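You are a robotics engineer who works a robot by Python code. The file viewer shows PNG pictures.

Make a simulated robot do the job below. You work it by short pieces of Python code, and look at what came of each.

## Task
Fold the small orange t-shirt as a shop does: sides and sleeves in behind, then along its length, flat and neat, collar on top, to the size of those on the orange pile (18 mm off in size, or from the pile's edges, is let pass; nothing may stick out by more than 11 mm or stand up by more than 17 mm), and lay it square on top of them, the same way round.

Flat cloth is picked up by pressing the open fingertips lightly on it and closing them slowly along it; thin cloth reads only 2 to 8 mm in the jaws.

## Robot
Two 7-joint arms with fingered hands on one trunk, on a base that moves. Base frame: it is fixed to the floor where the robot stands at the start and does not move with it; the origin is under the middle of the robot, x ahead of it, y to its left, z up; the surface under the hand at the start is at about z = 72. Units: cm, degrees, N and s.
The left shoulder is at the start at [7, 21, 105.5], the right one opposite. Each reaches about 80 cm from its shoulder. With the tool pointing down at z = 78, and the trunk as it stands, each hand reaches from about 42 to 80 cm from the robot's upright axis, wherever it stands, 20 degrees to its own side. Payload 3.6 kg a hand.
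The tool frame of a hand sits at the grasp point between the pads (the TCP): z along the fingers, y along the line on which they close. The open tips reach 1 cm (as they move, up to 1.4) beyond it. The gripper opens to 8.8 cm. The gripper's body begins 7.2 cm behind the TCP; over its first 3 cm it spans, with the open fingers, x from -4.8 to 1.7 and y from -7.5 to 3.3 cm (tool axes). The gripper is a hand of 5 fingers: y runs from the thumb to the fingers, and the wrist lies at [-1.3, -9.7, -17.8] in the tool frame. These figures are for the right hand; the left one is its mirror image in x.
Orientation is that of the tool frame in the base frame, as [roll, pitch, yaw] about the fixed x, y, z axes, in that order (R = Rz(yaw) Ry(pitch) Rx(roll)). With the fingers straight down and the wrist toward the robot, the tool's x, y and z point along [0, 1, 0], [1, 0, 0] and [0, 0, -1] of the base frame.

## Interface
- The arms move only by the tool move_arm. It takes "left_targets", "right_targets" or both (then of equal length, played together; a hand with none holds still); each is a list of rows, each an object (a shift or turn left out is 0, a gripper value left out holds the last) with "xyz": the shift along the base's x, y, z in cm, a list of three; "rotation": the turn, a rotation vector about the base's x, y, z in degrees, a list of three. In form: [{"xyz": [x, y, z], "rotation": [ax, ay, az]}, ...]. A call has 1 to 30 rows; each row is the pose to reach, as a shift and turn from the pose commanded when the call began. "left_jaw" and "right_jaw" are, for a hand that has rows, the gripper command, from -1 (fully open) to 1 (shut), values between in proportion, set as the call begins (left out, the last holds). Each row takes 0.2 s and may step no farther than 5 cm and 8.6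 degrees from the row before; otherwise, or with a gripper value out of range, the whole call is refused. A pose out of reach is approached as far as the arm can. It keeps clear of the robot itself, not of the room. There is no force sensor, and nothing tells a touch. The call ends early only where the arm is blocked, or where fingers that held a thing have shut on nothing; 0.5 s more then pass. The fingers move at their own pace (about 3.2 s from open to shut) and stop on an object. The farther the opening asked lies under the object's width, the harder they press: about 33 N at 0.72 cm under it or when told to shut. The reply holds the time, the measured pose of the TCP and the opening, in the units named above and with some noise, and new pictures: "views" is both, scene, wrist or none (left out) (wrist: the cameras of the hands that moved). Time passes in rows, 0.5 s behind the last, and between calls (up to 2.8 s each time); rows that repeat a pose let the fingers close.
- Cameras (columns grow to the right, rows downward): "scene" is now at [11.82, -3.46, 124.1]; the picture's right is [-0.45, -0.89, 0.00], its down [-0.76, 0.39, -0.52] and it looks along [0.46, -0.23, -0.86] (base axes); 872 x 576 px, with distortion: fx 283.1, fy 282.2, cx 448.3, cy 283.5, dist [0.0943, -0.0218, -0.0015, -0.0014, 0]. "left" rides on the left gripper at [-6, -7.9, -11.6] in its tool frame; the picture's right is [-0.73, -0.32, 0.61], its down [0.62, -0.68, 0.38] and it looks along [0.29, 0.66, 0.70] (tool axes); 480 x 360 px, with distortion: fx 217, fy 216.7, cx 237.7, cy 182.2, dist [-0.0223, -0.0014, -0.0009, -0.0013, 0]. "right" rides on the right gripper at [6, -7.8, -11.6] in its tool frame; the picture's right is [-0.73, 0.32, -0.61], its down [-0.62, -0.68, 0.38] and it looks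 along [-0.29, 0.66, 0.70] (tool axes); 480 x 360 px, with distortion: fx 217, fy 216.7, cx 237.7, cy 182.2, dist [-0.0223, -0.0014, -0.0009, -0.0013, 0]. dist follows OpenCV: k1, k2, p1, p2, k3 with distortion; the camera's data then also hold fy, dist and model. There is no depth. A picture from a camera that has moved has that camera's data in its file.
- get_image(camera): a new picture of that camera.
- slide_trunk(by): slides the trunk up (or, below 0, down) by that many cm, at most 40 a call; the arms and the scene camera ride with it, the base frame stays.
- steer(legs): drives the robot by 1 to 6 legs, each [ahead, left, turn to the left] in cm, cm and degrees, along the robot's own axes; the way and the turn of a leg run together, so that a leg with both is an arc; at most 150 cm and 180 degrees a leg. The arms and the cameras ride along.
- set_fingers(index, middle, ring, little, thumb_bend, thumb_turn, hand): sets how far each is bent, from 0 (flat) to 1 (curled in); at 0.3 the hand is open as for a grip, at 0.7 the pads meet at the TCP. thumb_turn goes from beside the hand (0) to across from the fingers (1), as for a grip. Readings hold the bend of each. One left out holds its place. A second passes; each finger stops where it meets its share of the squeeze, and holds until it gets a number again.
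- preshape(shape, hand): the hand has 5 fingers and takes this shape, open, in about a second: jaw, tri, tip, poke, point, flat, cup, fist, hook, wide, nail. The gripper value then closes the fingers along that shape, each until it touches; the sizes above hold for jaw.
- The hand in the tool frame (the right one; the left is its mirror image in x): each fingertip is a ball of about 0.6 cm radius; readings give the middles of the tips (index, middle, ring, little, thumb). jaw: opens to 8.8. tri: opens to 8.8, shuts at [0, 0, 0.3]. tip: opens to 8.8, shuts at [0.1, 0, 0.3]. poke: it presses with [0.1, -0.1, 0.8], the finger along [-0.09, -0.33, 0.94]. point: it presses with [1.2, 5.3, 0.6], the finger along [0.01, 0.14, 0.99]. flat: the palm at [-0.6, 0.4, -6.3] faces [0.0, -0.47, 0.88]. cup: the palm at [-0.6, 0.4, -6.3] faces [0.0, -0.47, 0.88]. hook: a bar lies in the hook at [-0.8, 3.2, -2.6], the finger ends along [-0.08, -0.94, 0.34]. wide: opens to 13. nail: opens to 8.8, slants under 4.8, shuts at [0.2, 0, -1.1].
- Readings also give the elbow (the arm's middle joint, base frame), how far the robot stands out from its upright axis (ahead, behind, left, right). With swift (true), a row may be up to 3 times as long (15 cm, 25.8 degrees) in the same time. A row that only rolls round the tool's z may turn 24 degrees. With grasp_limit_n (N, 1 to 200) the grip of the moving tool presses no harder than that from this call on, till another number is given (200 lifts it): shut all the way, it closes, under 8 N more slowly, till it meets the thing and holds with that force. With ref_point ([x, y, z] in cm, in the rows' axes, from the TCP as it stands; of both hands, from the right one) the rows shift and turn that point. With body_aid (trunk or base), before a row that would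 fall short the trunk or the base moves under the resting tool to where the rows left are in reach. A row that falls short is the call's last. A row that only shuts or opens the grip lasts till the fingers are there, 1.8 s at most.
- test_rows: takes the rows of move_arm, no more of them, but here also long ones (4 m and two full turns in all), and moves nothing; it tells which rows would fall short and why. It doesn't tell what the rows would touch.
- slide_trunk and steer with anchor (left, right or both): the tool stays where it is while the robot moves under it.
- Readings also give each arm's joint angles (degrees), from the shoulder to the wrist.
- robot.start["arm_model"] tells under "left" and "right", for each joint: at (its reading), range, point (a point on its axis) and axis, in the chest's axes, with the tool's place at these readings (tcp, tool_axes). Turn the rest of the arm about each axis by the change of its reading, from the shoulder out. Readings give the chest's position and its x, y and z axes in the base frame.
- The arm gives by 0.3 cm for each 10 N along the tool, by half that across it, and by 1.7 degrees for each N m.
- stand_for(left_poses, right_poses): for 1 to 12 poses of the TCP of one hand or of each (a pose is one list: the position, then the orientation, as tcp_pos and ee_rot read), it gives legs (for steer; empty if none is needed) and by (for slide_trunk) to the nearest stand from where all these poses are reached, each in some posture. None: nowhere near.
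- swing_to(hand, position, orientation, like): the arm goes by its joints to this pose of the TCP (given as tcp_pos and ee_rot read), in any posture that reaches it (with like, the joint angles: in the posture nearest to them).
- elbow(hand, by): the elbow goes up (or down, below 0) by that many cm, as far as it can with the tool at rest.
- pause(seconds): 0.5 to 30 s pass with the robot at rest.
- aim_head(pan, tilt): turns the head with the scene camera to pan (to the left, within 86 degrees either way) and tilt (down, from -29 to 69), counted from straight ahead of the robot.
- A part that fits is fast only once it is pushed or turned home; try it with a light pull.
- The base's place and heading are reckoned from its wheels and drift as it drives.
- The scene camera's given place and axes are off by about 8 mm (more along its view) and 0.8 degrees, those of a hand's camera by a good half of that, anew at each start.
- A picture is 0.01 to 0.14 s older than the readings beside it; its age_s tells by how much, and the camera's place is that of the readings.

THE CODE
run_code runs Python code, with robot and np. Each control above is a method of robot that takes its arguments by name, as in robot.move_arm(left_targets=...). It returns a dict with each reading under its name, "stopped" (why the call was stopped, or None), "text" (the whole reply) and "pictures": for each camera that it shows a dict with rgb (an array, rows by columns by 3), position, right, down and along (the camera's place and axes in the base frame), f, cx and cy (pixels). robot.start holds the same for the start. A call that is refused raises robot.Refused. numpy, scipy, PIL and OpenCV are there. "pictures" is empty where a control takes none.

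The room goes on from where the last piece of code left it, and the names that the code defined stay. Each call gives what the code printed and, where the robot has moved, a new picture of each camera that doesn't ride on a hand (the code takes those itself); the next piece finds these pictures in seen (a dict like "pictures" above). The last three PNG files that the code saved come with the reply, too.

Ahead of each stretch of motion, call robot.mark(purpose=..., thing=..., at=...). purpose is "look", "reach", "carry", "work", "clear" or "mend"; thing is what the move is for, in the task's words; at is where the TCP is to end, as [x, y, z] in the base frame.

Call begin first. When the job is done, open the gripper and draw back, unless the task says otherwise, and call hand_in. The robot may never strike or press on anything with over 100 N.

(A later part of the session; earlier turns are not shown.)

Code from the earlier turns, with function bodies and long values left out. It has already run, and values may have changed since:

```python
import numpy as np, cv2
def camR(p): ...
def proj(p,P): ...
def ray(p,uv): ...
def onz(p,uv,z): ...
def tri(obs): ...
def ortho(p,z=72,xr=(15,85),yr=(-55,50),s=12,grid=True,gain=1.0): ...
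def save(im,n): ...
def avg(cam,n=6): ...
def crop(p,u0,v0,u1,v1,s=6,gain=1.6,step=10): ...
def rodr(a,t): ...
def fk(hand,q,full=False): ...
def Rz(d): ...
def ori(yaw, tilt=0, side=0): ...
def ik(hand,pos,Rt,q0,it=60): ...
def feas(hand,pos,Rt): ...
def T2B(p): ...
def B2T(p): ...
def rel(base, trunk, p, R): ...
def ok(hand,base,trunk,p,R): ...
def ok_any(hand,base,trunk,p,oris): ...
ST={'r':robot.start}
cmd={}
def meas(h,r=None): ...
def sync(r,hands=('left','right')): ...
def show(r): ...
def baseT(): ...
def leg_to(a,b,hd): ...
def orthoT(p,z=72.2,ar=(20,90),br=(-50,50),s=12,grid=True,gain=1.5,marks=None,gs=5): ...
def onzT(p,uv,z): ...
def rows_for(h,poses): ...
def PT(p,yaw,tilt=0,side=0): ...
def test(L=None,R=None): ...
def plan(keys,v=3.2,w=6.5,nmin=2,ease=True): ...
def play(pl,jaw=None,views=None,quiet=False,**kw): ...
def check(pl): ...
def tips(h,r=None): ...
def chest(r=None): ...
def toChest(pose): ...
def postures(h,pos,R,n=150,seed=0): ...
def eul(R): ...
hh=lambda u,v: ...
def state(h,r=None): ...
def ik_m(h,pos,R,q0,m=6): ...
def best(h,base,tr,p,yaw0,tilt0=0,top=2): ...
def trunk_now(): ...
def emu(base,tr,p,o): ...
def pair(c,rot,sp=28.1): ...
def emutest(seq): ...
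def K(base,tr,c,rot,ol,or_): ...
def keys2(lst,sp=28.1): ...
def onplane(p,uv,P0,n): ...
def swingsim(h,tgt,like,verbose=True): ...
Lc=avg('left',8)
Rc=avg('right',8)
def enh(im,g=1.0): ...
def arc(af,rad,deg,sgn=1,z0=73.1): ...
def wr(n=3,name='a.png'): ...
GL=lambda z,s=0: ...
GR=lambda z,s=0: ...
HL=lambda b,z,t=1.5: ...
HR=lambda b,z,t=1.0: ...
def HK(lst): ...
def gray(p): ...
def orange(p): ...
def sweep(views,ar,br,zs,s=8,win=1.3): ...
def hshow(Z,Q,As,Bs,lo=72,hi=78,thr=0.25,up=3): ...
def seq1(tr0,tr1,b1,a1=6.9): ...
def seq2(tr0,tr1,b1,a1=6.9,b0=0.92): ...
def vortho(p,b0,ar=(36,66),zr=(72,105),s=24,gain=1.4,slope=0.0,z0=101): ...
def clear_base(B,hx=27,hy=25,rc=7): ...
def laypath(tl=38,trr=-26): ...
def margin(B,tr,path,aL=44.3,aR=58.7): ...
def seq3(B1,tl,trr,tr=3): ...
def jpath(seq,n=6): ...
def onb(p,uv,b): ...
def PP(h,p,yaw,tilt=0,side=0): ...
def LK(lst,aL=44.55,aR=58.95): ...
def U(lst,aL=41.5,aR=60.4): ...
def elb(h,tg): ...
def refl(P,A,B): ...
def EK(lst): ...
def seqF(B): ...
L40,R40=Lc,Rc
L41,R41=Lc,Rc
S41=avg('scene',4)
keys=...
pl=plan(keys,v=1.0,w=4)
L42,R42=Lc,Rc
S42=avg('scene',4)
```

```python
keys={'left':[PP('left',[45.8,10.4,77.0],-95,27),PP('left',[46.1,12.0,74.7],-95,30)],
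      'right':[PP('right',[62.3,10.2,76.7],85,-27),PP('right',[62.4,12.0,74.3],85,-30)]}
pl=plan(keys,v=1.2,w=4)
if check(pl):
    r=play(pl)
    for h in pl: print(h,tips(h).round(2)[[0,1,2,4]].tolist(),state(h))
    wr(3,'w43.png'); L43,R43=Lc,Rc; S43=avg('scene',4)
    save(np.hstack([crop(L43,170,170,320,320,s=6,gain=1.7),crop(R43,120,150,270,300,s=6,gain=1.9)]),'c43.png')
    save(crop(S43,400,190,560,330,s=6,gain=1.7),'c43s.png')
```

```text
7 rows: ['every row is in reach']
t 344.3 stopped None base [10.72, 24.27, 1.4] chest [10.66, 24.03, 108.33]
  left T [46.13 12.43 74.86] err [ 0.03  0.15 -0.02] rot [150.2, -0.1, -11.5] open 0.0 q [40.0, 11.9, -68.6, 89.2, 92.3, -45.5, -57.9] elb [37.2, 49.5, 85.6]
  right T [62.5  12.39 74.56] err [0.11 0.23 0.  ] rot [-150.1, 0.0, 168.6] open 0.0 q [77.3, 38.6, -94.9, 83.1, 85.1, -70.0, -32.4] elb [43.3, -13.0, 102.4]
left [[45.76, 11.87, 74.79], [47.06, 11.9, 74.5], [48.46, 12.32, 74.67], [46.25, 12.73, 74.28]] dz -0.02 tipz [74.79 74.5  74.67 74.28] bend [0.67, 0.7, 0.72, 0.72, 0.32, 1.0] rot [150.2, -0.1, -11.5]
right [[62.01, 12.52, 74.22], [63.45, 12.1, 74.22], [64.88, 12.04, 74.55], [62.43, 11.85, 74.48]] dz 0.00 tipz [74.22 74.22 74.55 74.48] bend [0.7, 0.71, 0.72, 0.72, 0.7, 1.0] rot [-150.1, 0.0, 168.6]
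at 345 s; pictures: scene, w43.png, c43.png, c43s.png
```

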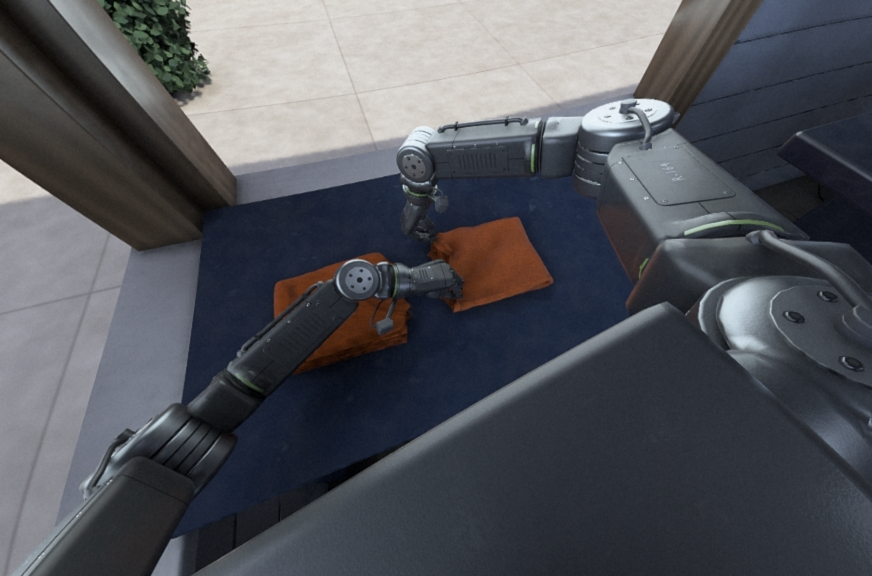

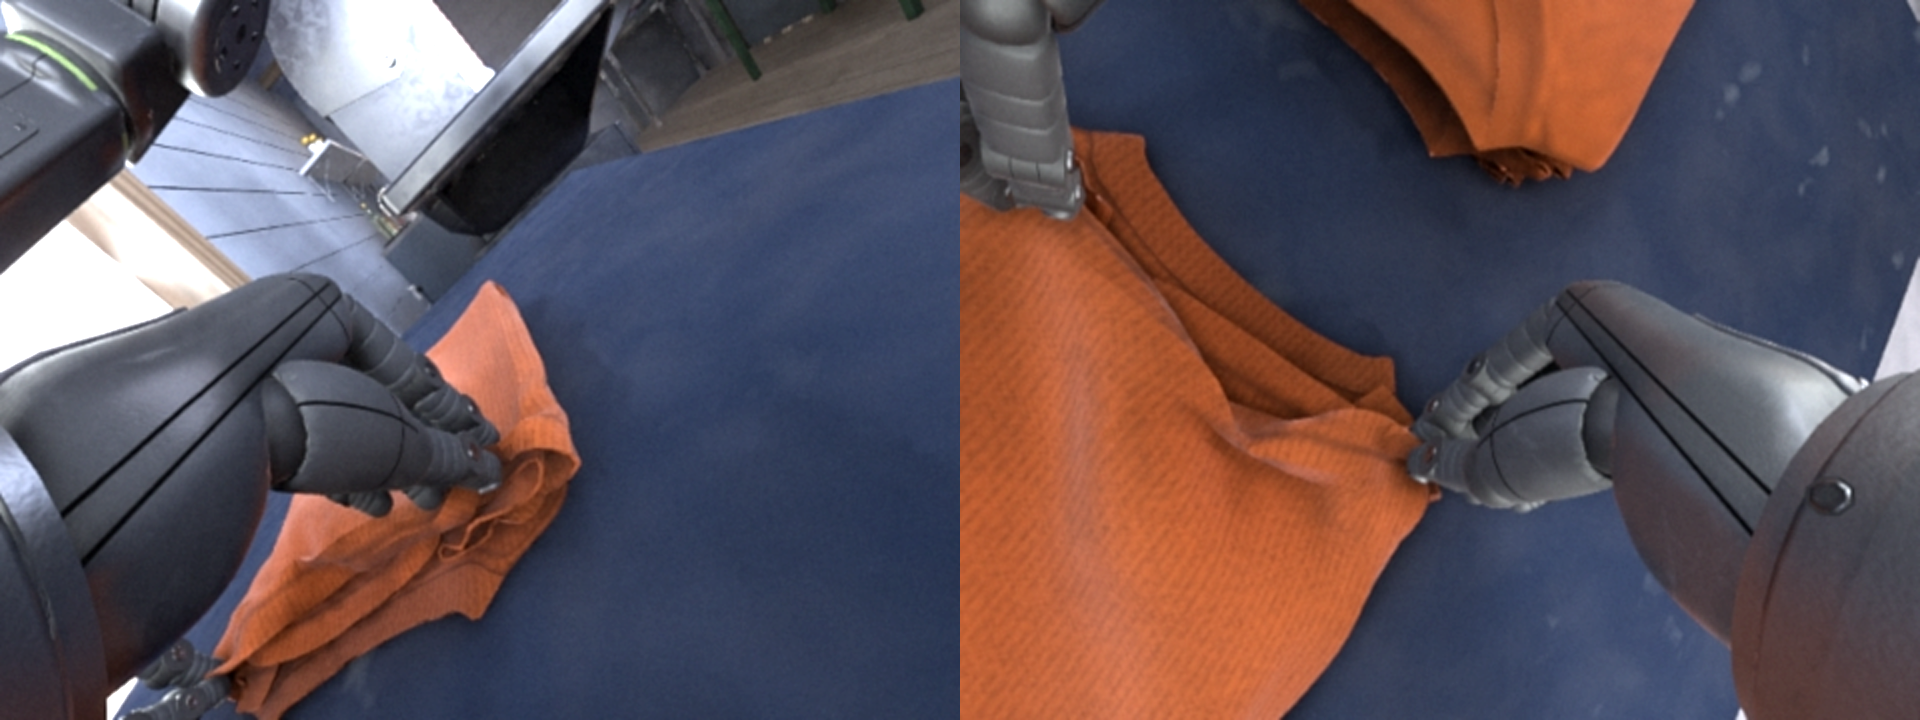

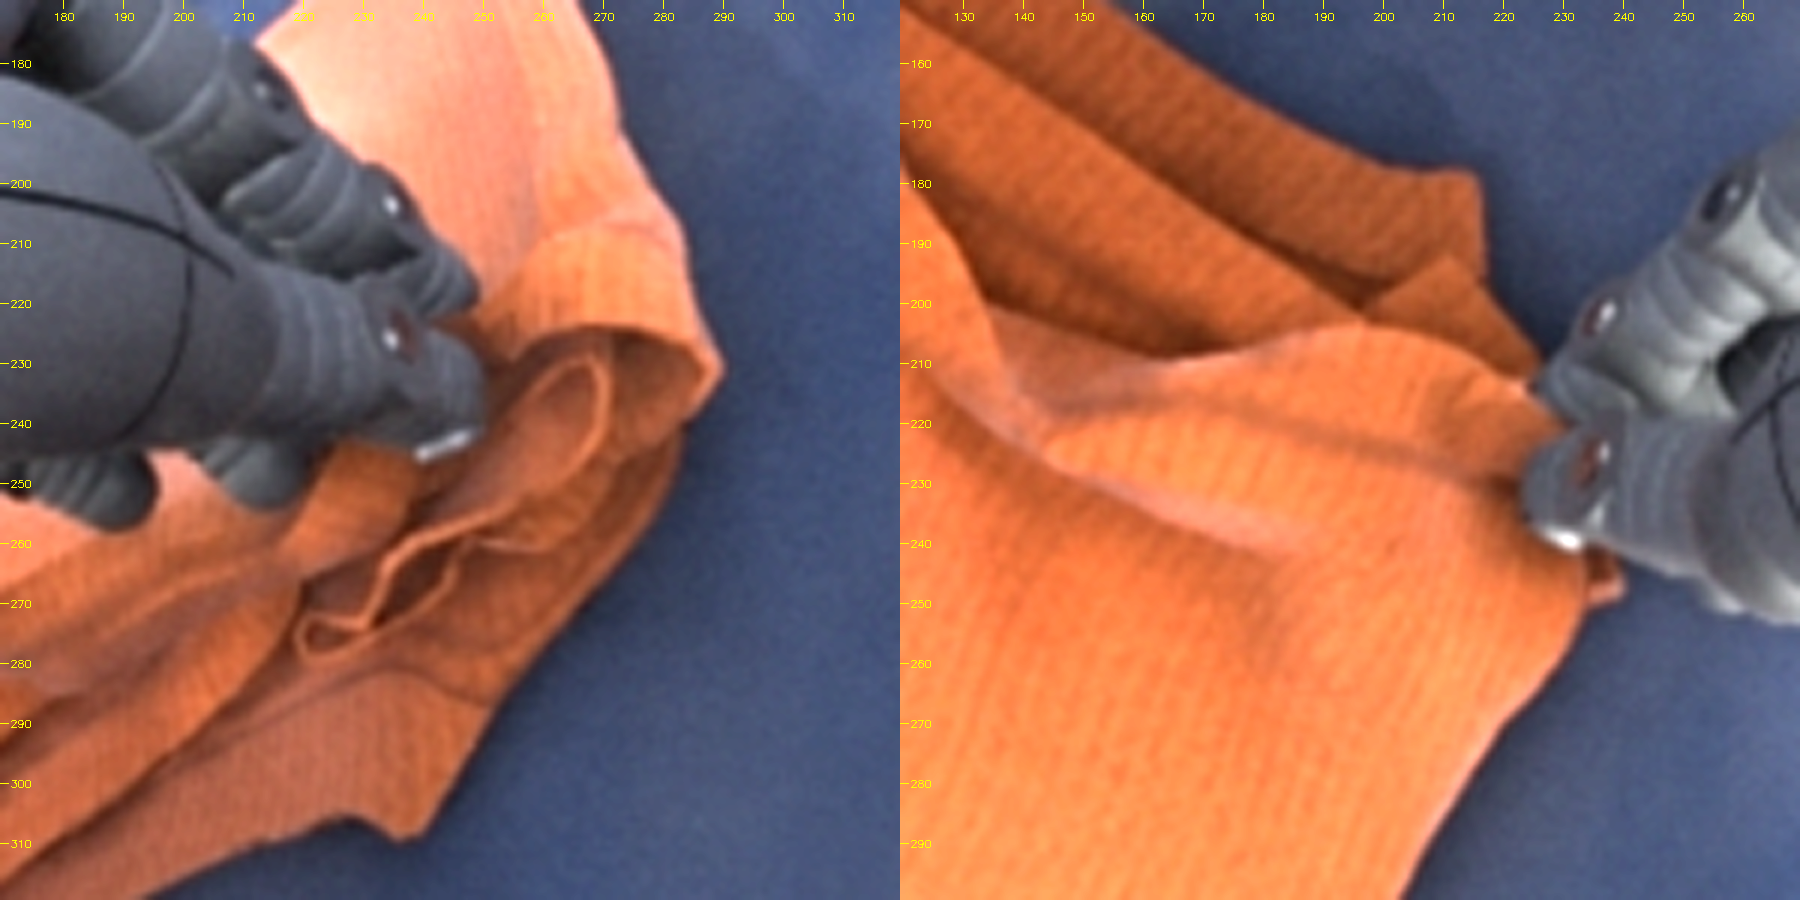

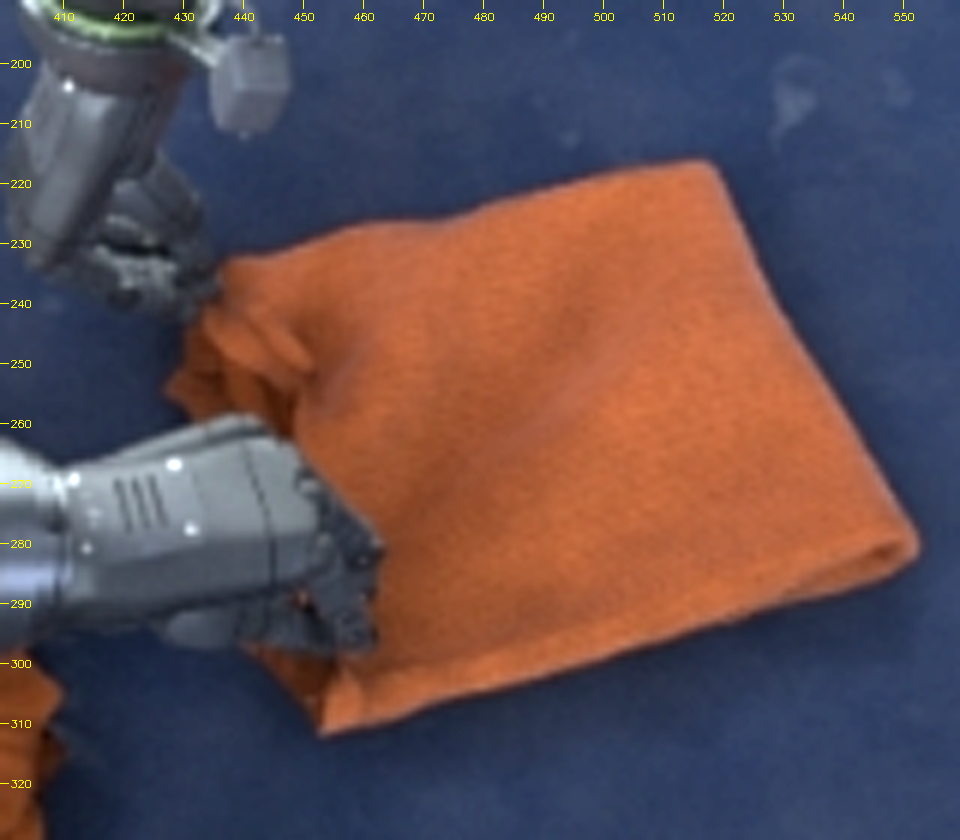

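```python
robot.mark(purpose='clear',thing='hem of the small orange t-shirt',at=list(T2B([46.2,13.5,80])))
pl={'left':[cmd['left']]*3,'right':[cmd['right']]*3}
r=play(pl,jaw=0.62,quiet=True)
keys={'left':[PP('left',[46.2,14.2,74.6],-95,30),PP('left',[46.2,16.0,76.5],-95,22),PP('left',[46.2,15.0,80.5],-95,8)],
      'right':[PP('right',[62.4,14.0,74.3],85,-30),PP('right',[62.2,15.4,76.4],85,-22),PP('right',[61.6,13.5,80.5],85,-6)]}
pl=plan(keys,v=1.5,w=5)
r=play(pl)
wr(3,'w44.png'); L44,R44=Lc,Rc; S44=avg('scene',4)
save(np.hstack([crop(L44,130,130,330,330,s=5,gain=1.7),crop(R44,20,140,220,340,s=5,gain=1.9)]),'c44.png')
save(crop(S44,400,190,560,330,s=6,gain=1.7),'c44s.png')
```

```text
t 348.9 stopped None base [10.72, 24.28, 1.4] chest [10.65, 24.01, 108.24]
  left T [46.2  15.38 80.82] err [0.01 0.19 0.04] rot [171.9, -0.2, -11.3] open 1.48 q [58.0, 12.4, -74.9, 100.5, 77.6, -59.9, -25.0] elb [43.1, 49.8, 92.7]
  right T [61.63 13.79 80.8 ] err [0.05 0.25 0.  ] rot [-173.9, 0.0, 168.8] open 1.74 q [74.6, 51.5, -83.7, 93.1, 100.2, -60.3, -42.2] elb [39.0, -18.4, 102.9]
at 349 s; pictures: scene, w44.png, c44.png, c44s.png
```

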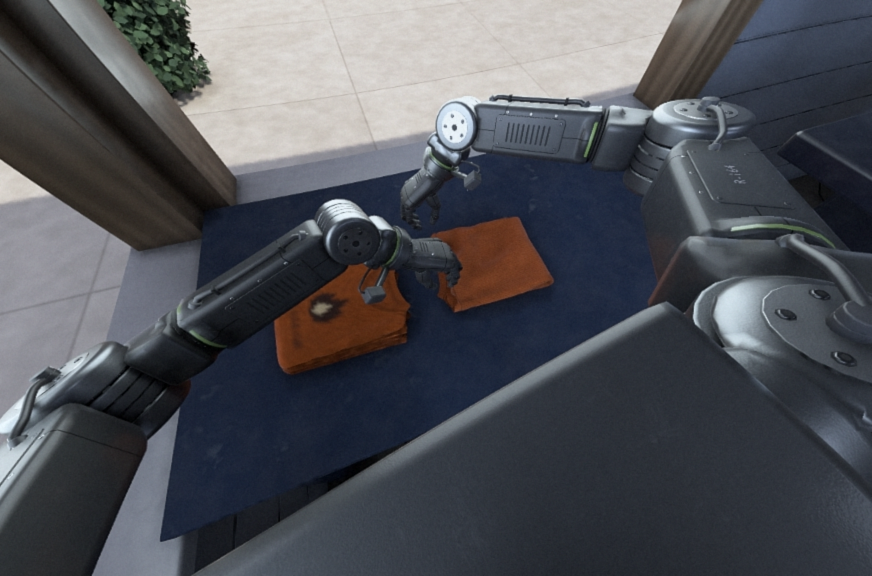

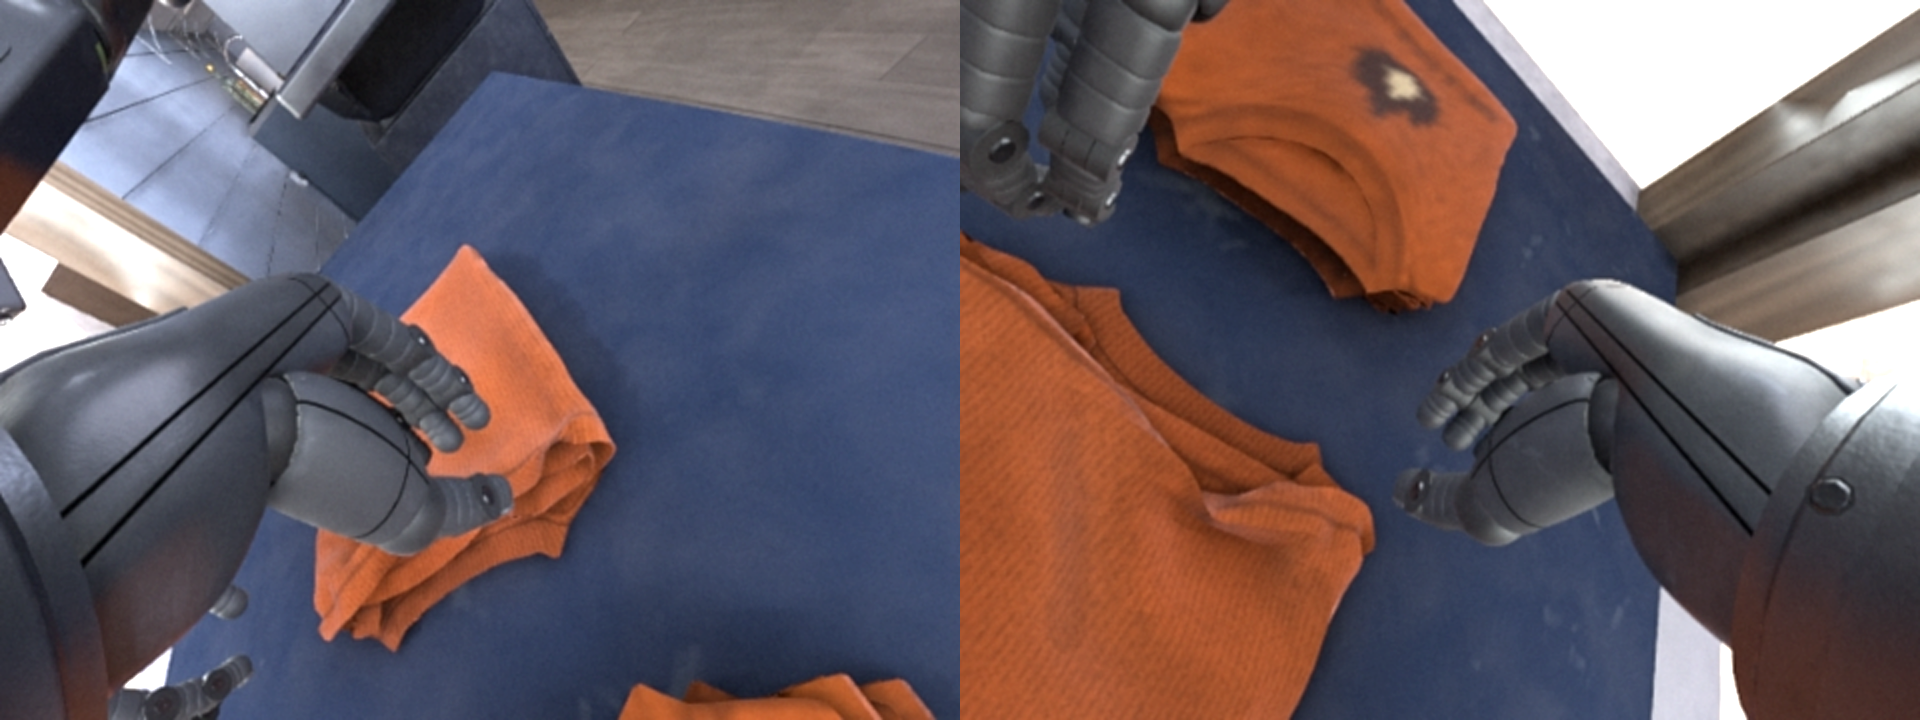

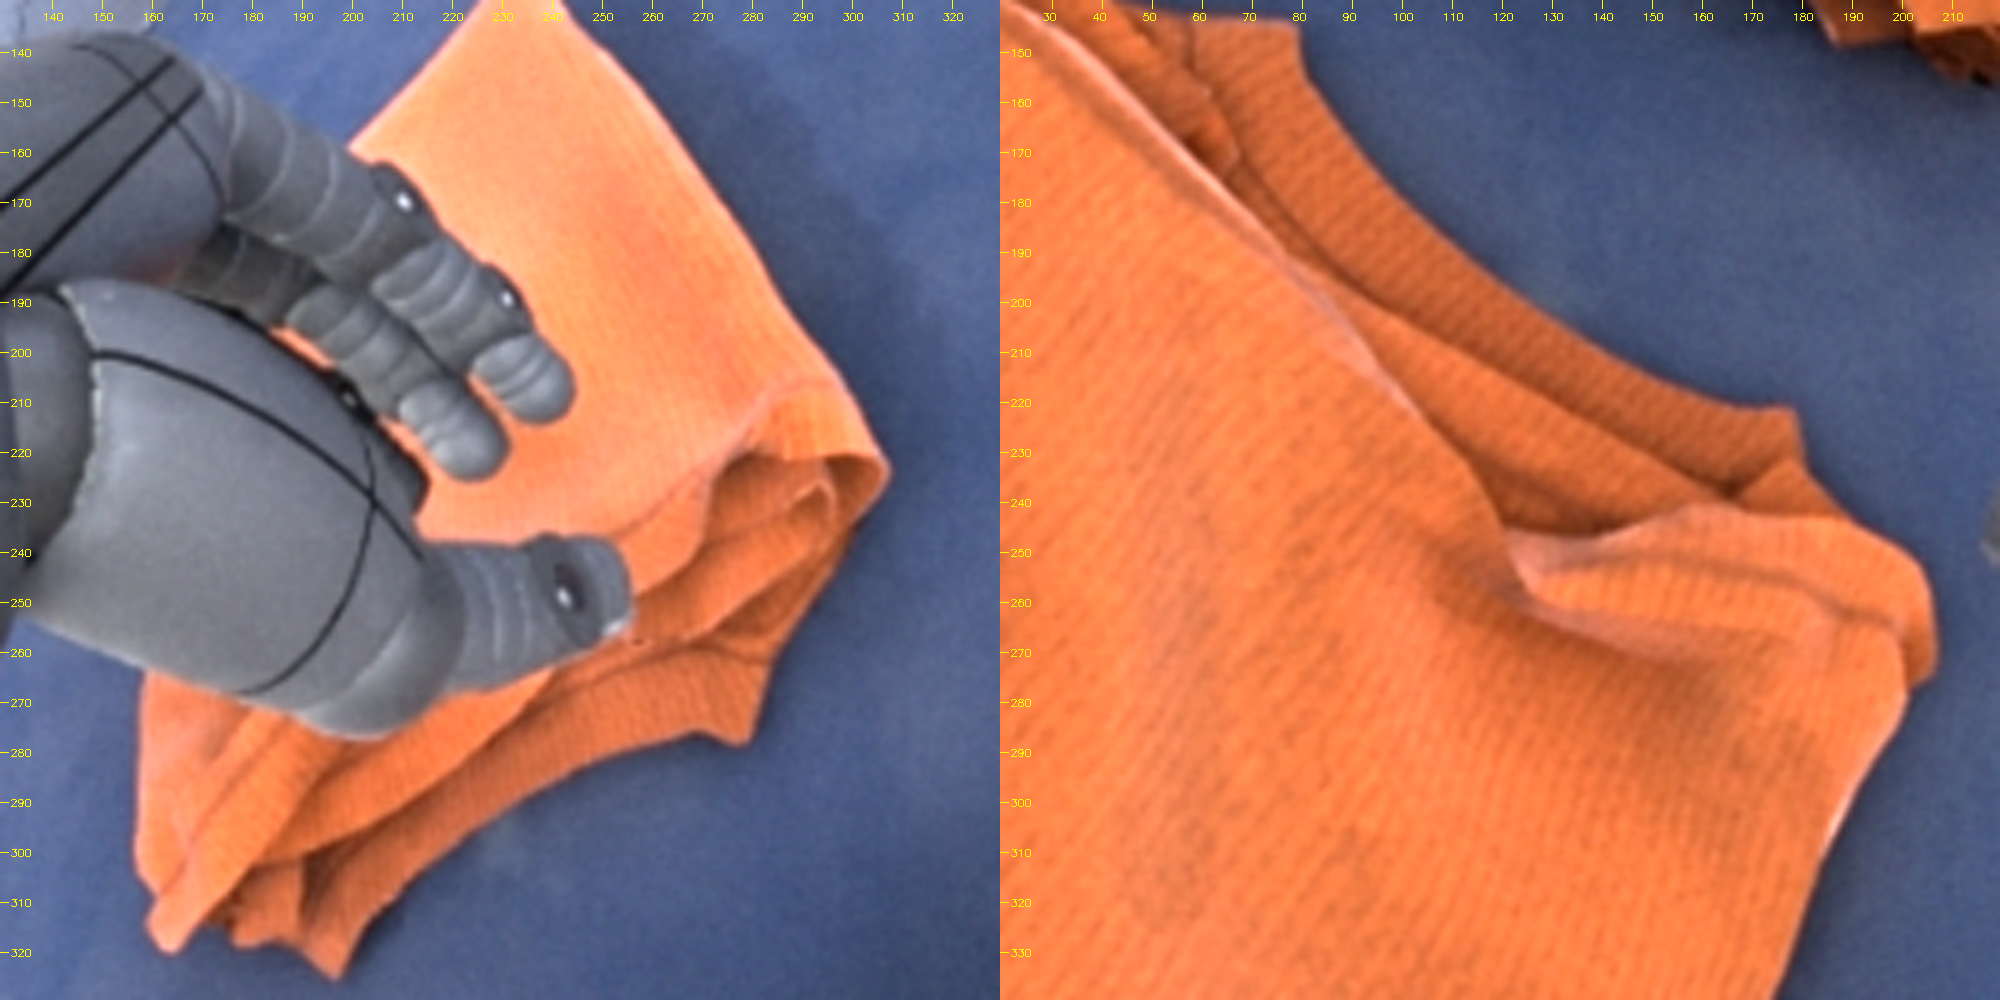

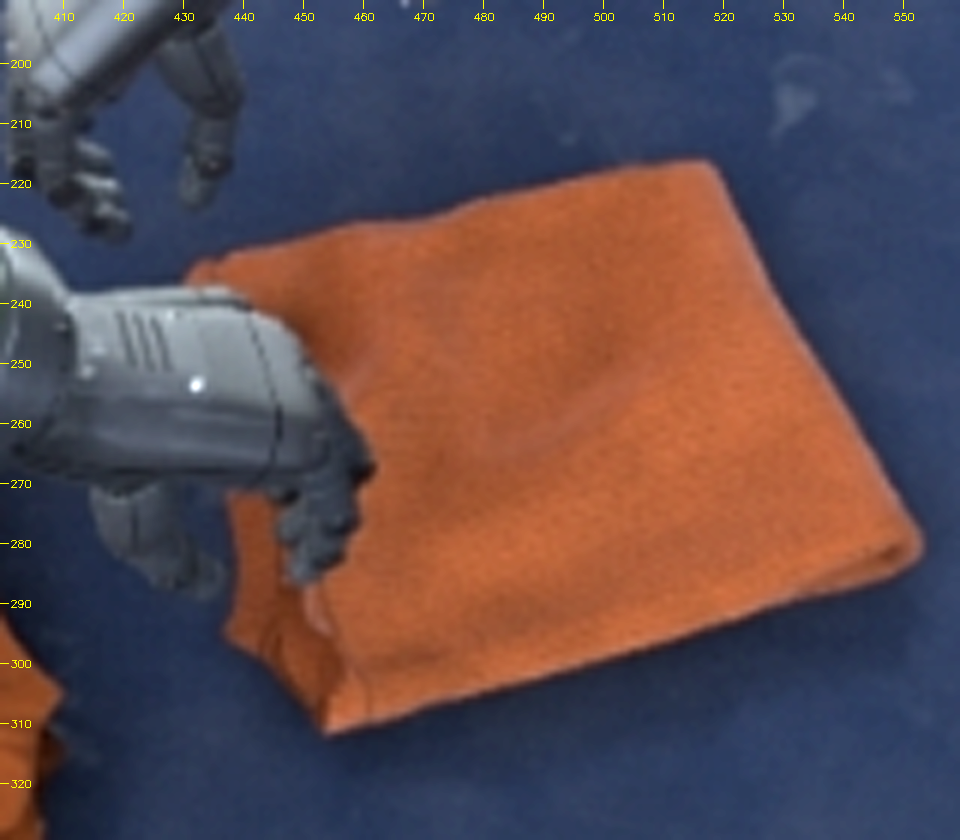

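```python
ims=[orthoT(S44,73.5,(40,68),(-14,20),s=20),orthoT(L44,73.5,(40,68),(-14,20),s=20),orthoT(R44,73.5,(40,68),(-14,20),s=20,gain=1.8)]
save(np.hstack(ims),'o44.png')
for k,uv in {'fold near':(553,280),'fold far':(517,217),'near hem corner':(454,311),'far hem':(432,234)}.items():
    print(k,[onzT(S44,uv,z)[0][:2].round(1).tolist() for z in (72.3,73.2,74.2)])
X,e=tri([(L44,(163,319)),(R44,(203,255))]); print('far corner',B2T(X),e)
X,e=tri([(L44,(307,223)),(S44,(454,311))]); print('near corner',B2T(X),e)
X,e=tri([(L44,(197,325)),(R44,(178,222))]); print('far collar tip',B2T(X),e)
X,e=tri([(L44,(279,278)),(R44,(79,145))]); print('near collar tip',B2T(X),e)
```

```text
fold near [[44.0, -10.0], [43.6, -9.4], [43.2, -8.8]]
fold far [[64.1, -10.9], [63.3, -10.4], [62.5, -9.8]]
near hem corner [[44.0, 13.6], [43.6, 13.7], [43.2, 13.9]]
far hem [[65.9, 11.6], [65.1, 11.8], [64.3, 12.0]]
far corner [63.27 12.59 74.58] [0.16, 0.16]
near corner [43.72 13.7  72.98] [0.0, 0.0]
far collar tip [60.21 14.65 72.57] [0.07, 0.07]
near collar tip [49.2  15.99 72.27] [0.14, 0.14]
at 349 s; pictures: none, as the robot has not moved
```

View o44.png

```text
The path o44.png is not an absolute path, it should start with `/`. Maybe you meant /o44.png?
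```

```python
import os; print(os.getcwd())
save(np.hstack(ims),'o44b.png')
```

```text
/workdir/runs/start0
at 349 s; pictures: none, as the robot has not moved
```

View /workdir/runs/start0/o44b.png

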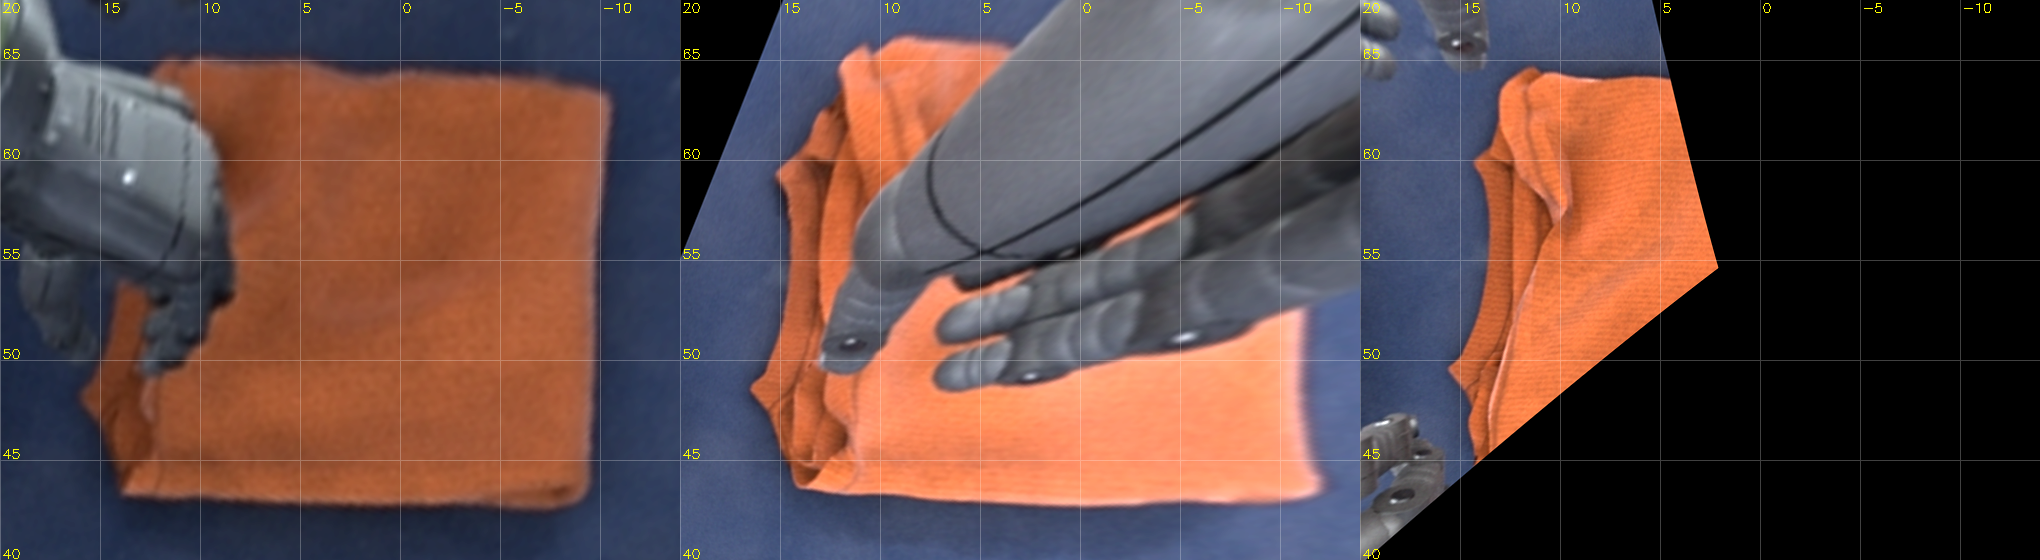

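```python
robot.mark(purpose='work',thing='hem half of the small orange t-shirt',at=list(T2B([45.0,-4.2,73.7])))
keys={'left':[PP('left',[45.4,5,79.5],-95,2),PP('left',[45.2,-1.2,76.5],-95,-3),PP('left',[45.2,-2.0,73.4],-95,-3)],
      'right':[PP('right',[61.0,4,79.5],85,0),PP('right',[60.5,-2.0,76.5],85,3),PP('right',[60.4,-2.8,73.4],85,3)]}
pl=plan(keys,v=2.6,w=5)
if check(pl):
    r=play(pl)
    for h in pl: print(h,tips(h).round(2)[[0,1,2,4]].tolist(),state(h))
    S45=avg('scene',4); wr(3,'w45.png'); L45,R45=Lc,Rc
    save(crop(S45,400,190,570,330,s=6,gain=1.7),'c45s.png')
```

```text
10 rows: ['left hand would fall short: row 8, 9, 10 (row 8: joint 2 at its end (1 is at the shoulder); short by 0.9 cm and 1.0 degrees; no clear posture reaches the last pose from here; it does with the base -7.1 cm ahead and -7.1 to the left; it does with the tool turned by [-12.0, -8.0, -1.0] degrees about the base axes; with body_aid the robot looks for a place from which the rows are in reach)']
at 349 s; pictures: scene
```

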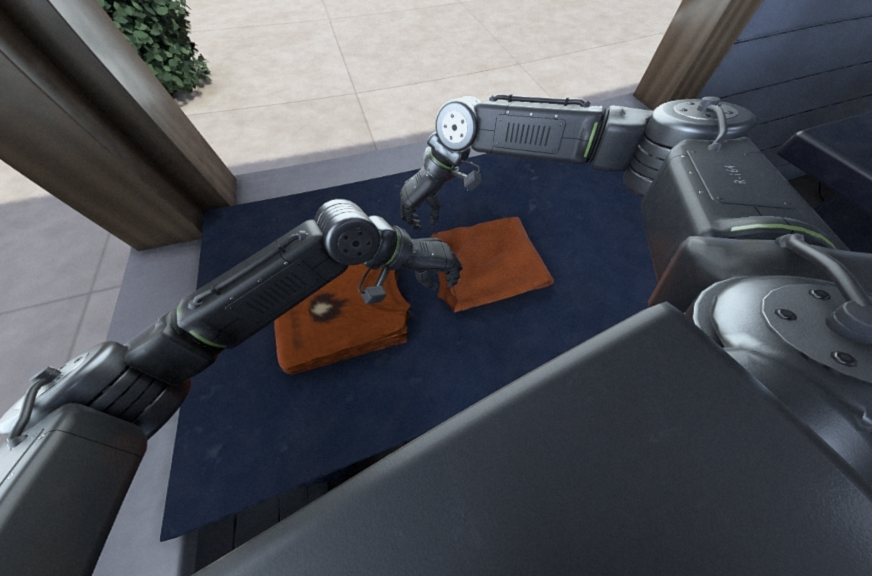

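```python
def TIP(h,i,p,yaw,tilt):
    t=np.array(ST['r'][h+'_fingertips'][i]); P,R=PT(p,yaw,tilt); return P-R@t,R
for tl in (15,22,28):
    keys={'left':[TIP('left',4,[45.2,7,79.5],-95,tl*0.7),TIP('left',4,[45.0,0.3,76.5],-95,tl),TIP('left',4,[45.0,-0.5,73.3],-95,tl),TIP('left',4,[44.8,-2.7,73.3],-95,tl)],
          'right':[TIP('right',1,[62.0,5,79.5],85,-2),TIP('right',1,[61.8,-0.8,76.5],85,-2),TIP('right',1,[61.8,-1.6,73.3],85,-2),TIP('right',1,[61.6,-4.2,73.3],85,-2)]}
    print(tl); check(plan(keys,v=2.6,w=5))
print(ST['r']['left_fingertips'],ST['r']['right_fingertips'])
```

```text
15
11 rows: ['every row is in reach']
22
11 rows: ['every row is in reach']
28
11 rows: ['every row is in reach']
[[-0.5, 1.6, 0.31], [0.89, 1.52, 0.4], [2.27, 1.48, 0.03], [3.46, 1.71, -1.04], [-0.02, -1.55, 0.3]] [[0.47, 1.46, 0.27], [-0.88, 1.38, 0.21], [-2.31, 1.51, -0.03], [-3.58, 1.6, -0.97], [0.01, -1.48, 0.15]]
at 349 s; pictures: scene
```

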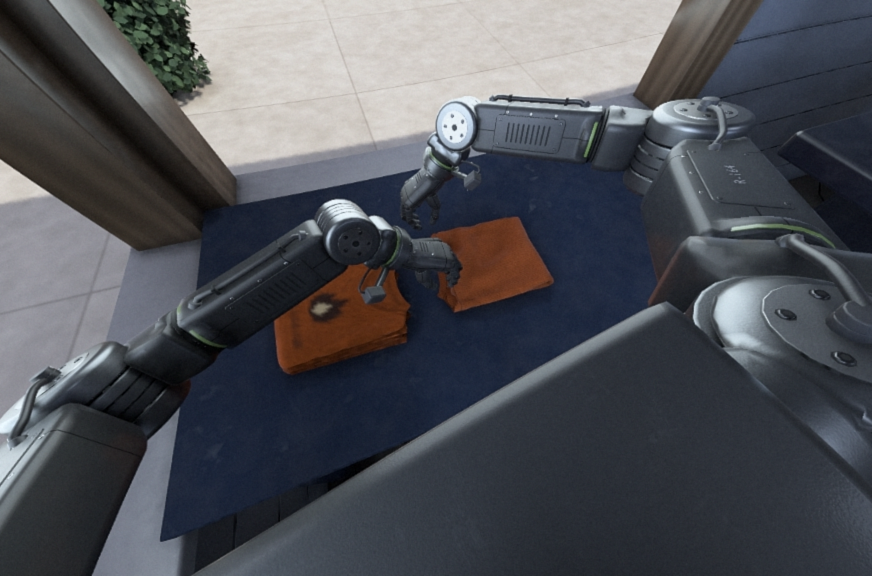

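```python
tl=15
keys={'left':[TIP('left',4,[45.3,7,79.5],-95,12),TIP('left',4,[45.2,0.3,76.5],-95,tl),TIP('left',4,[45.2,-0.6,73.3],-95,tl)],
      'right':[TIP('right',1,[62.0,5,79.5],85,-2),TIP('right',1,[61.8,-0.8,76.5],85,-2),TIP('right',1,[61.8,-1.6,73.3],85,-2)]}
pl=plan(keys,v=2.4,w=5)
r=play(pl)
for h in pl: print(h,tips(h).round(2)[[0,1,2,4]].tolist(),state(h))
S45=avg('scene',4); wr(3,'w45.png'); L45,R45=Lc,Rc
save(crop(S45,400,190,570,330,s=6,gain=1.7),'c45s.png')
```

```text
t 351.6 stopped None base [10.72, 24.28, 1.4] chest [10.53, 24.0, 108.35]
  left T [45.05 -1.82 74.12] err [-0.02  0.2   0.13] rot [165.0, -0.1, -11.6] open 1.52 q [56.7, -15.5, -88.8, 65.3, 83.4, -38.9, -35.1] elb [41.2, 34.9, 92.6]
  right T [60.85 -2.59 73.74] err [0.08 0.29 0.18] rot [-178.1, 0.3, 168.7] open 1.74 q [60.8, 65.5, -79.4, 79.8, 116.9, -59.6, -78.1] elb [32.1, -23.1, 101.4]
left [[44.4, -3.39, 74.23], [45.79, -3.46, 74.13], [47.18, -3.46, 74.48], [45.16, -0.4, 73.43]] dz 0.13 tipz [74.23 74.13 74.48 73.43] bend [0.62, 0.62, 0.62, 0.62, 0.63, 1.0] rot [165.0, -0.1, -11.6]
right [[60.51, -1.07, 73.43], [61.85, -1.3, 73.49], [63.28, -1.29, 73.73], [60.71, -4.07, 73.64]] dz 0.18 tipz [73.43 73.49 73.73 73.64] bend [0.62, 0.63, 0.63, 0.63, 0.62, 1.0] rot [-178.1, 0.3, 168.7]
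at 352 s; pictures: scene, w45.png, c45s.png
```

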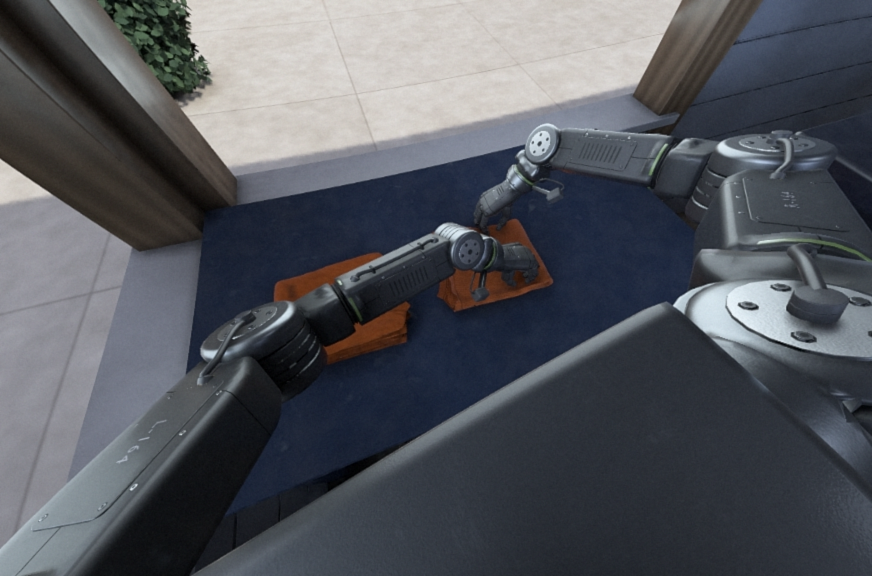

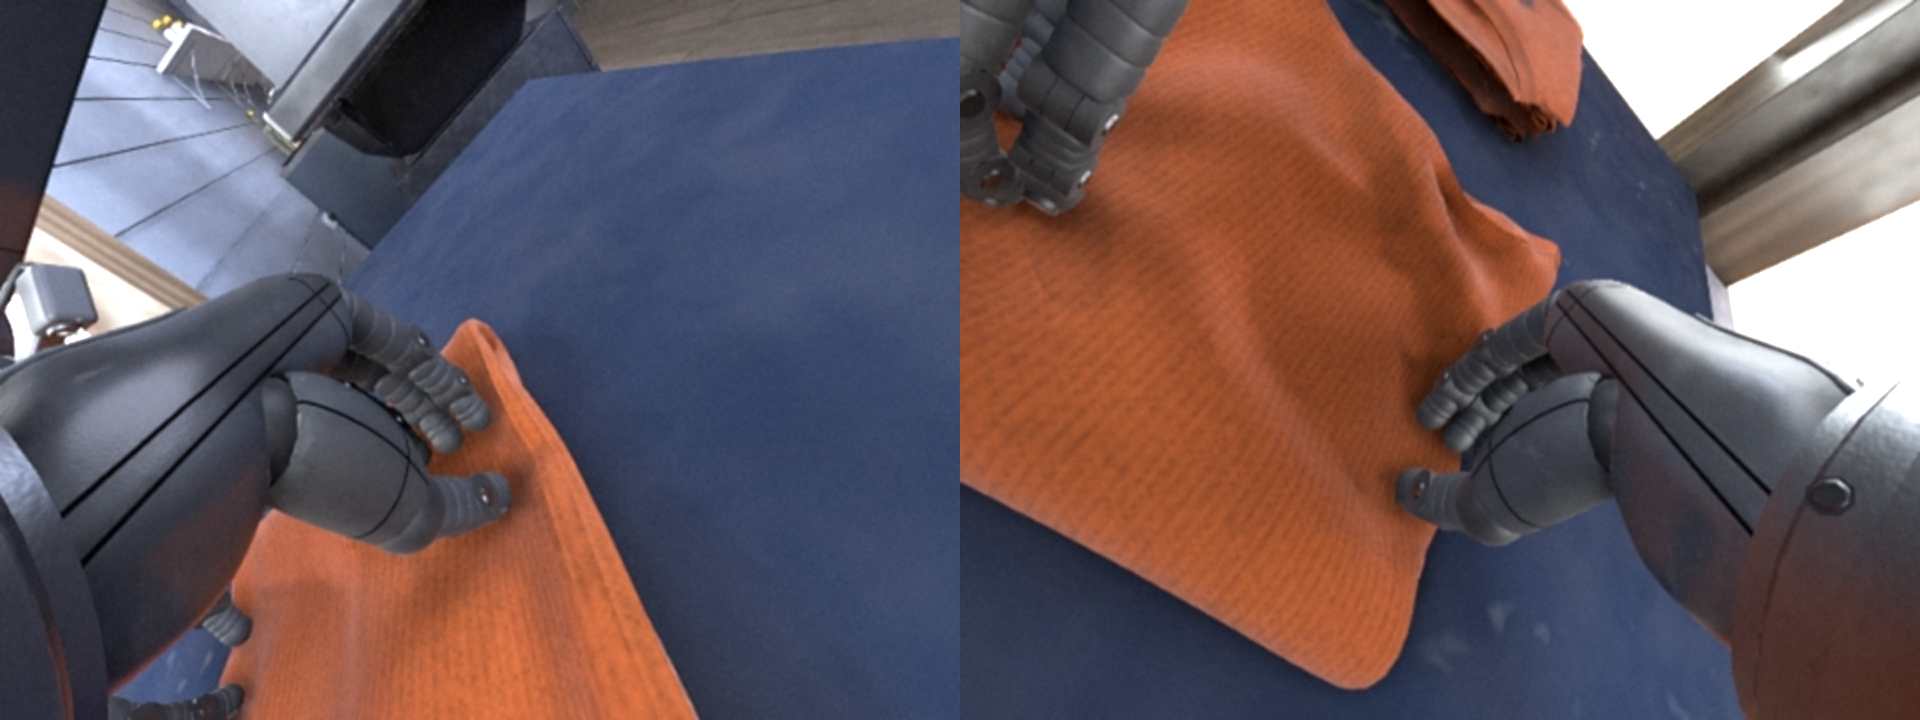

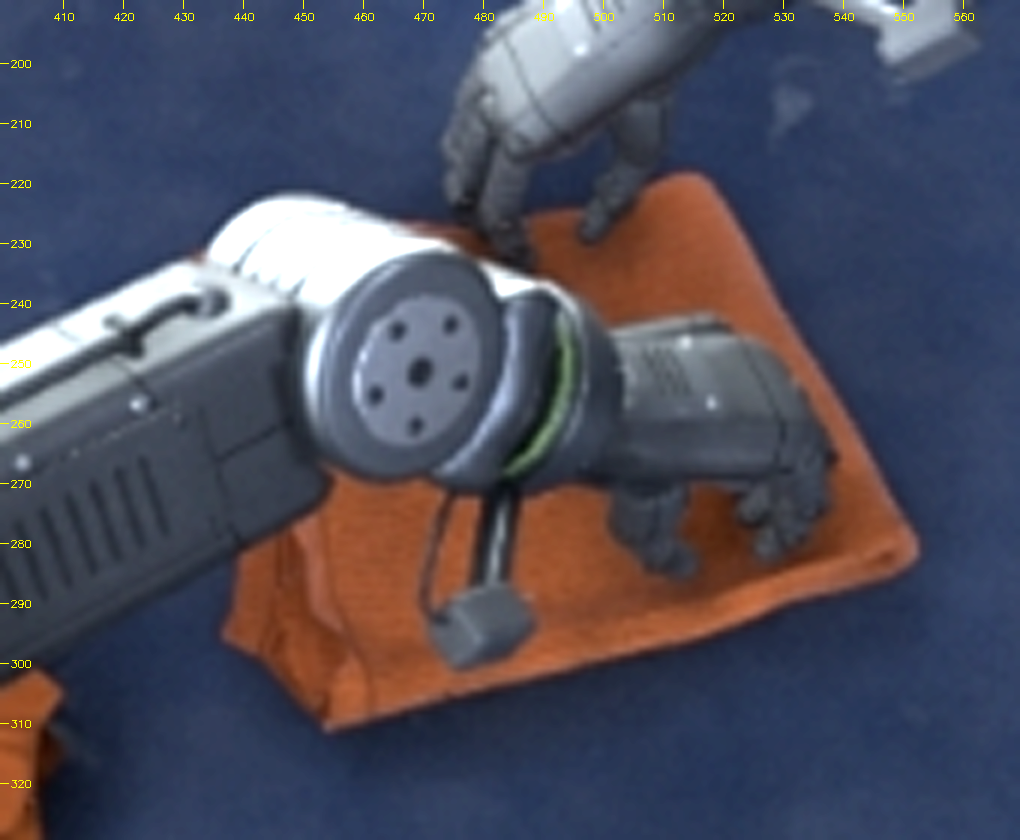

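```python
def shift(h,d):
    p,R=cmd[h]; return p+T2B(d),R
pl=plan({'left':[shift('left',[-0.05,-1.2,0.04])],'right':[shift('right',[-0.15,-1.4,0.07])]},v=0.5)
r=play(pl,quiet=True)
for h in pl: print(h,tips(h).round(2)[[0,1,2,4]].tolist(),state(h))
S46=avg('scene',4); wr(3,'w46.png'); L46,R46=Lc,Rc
save(crop(S46,400,190,570,330,s=6,gain=1.7),'c46s.png')
```

```text
left [[44.45, -4.36, 74.13], [45.82, -4.63, 74.11], [47.21, -4.62, 74.46], [45.25, -1.62, 73.49]] dz 0.07 tipz [74.13 74.11 74.46 73.49] bend [0.63, 0.62, 0.62, 0.62, 0.61, 1.0] rot [165.1, -0.1, -11.6]
right [[60.38, -2.43, 73.43], [61.86, -2.67, 73.42], [63.15, -2.65, 73.73], [60.58, -5.43, 73.64]] dz 0.11 tipz [73.43 73.42 73.73 73.64] bend [0.63, 0.62, 0.63, 0.63, 0.62, 1.0] rot [-178.1, 0.2, 168.7]
at 354 s; pictures: scene, w46.png, c46s.png
```

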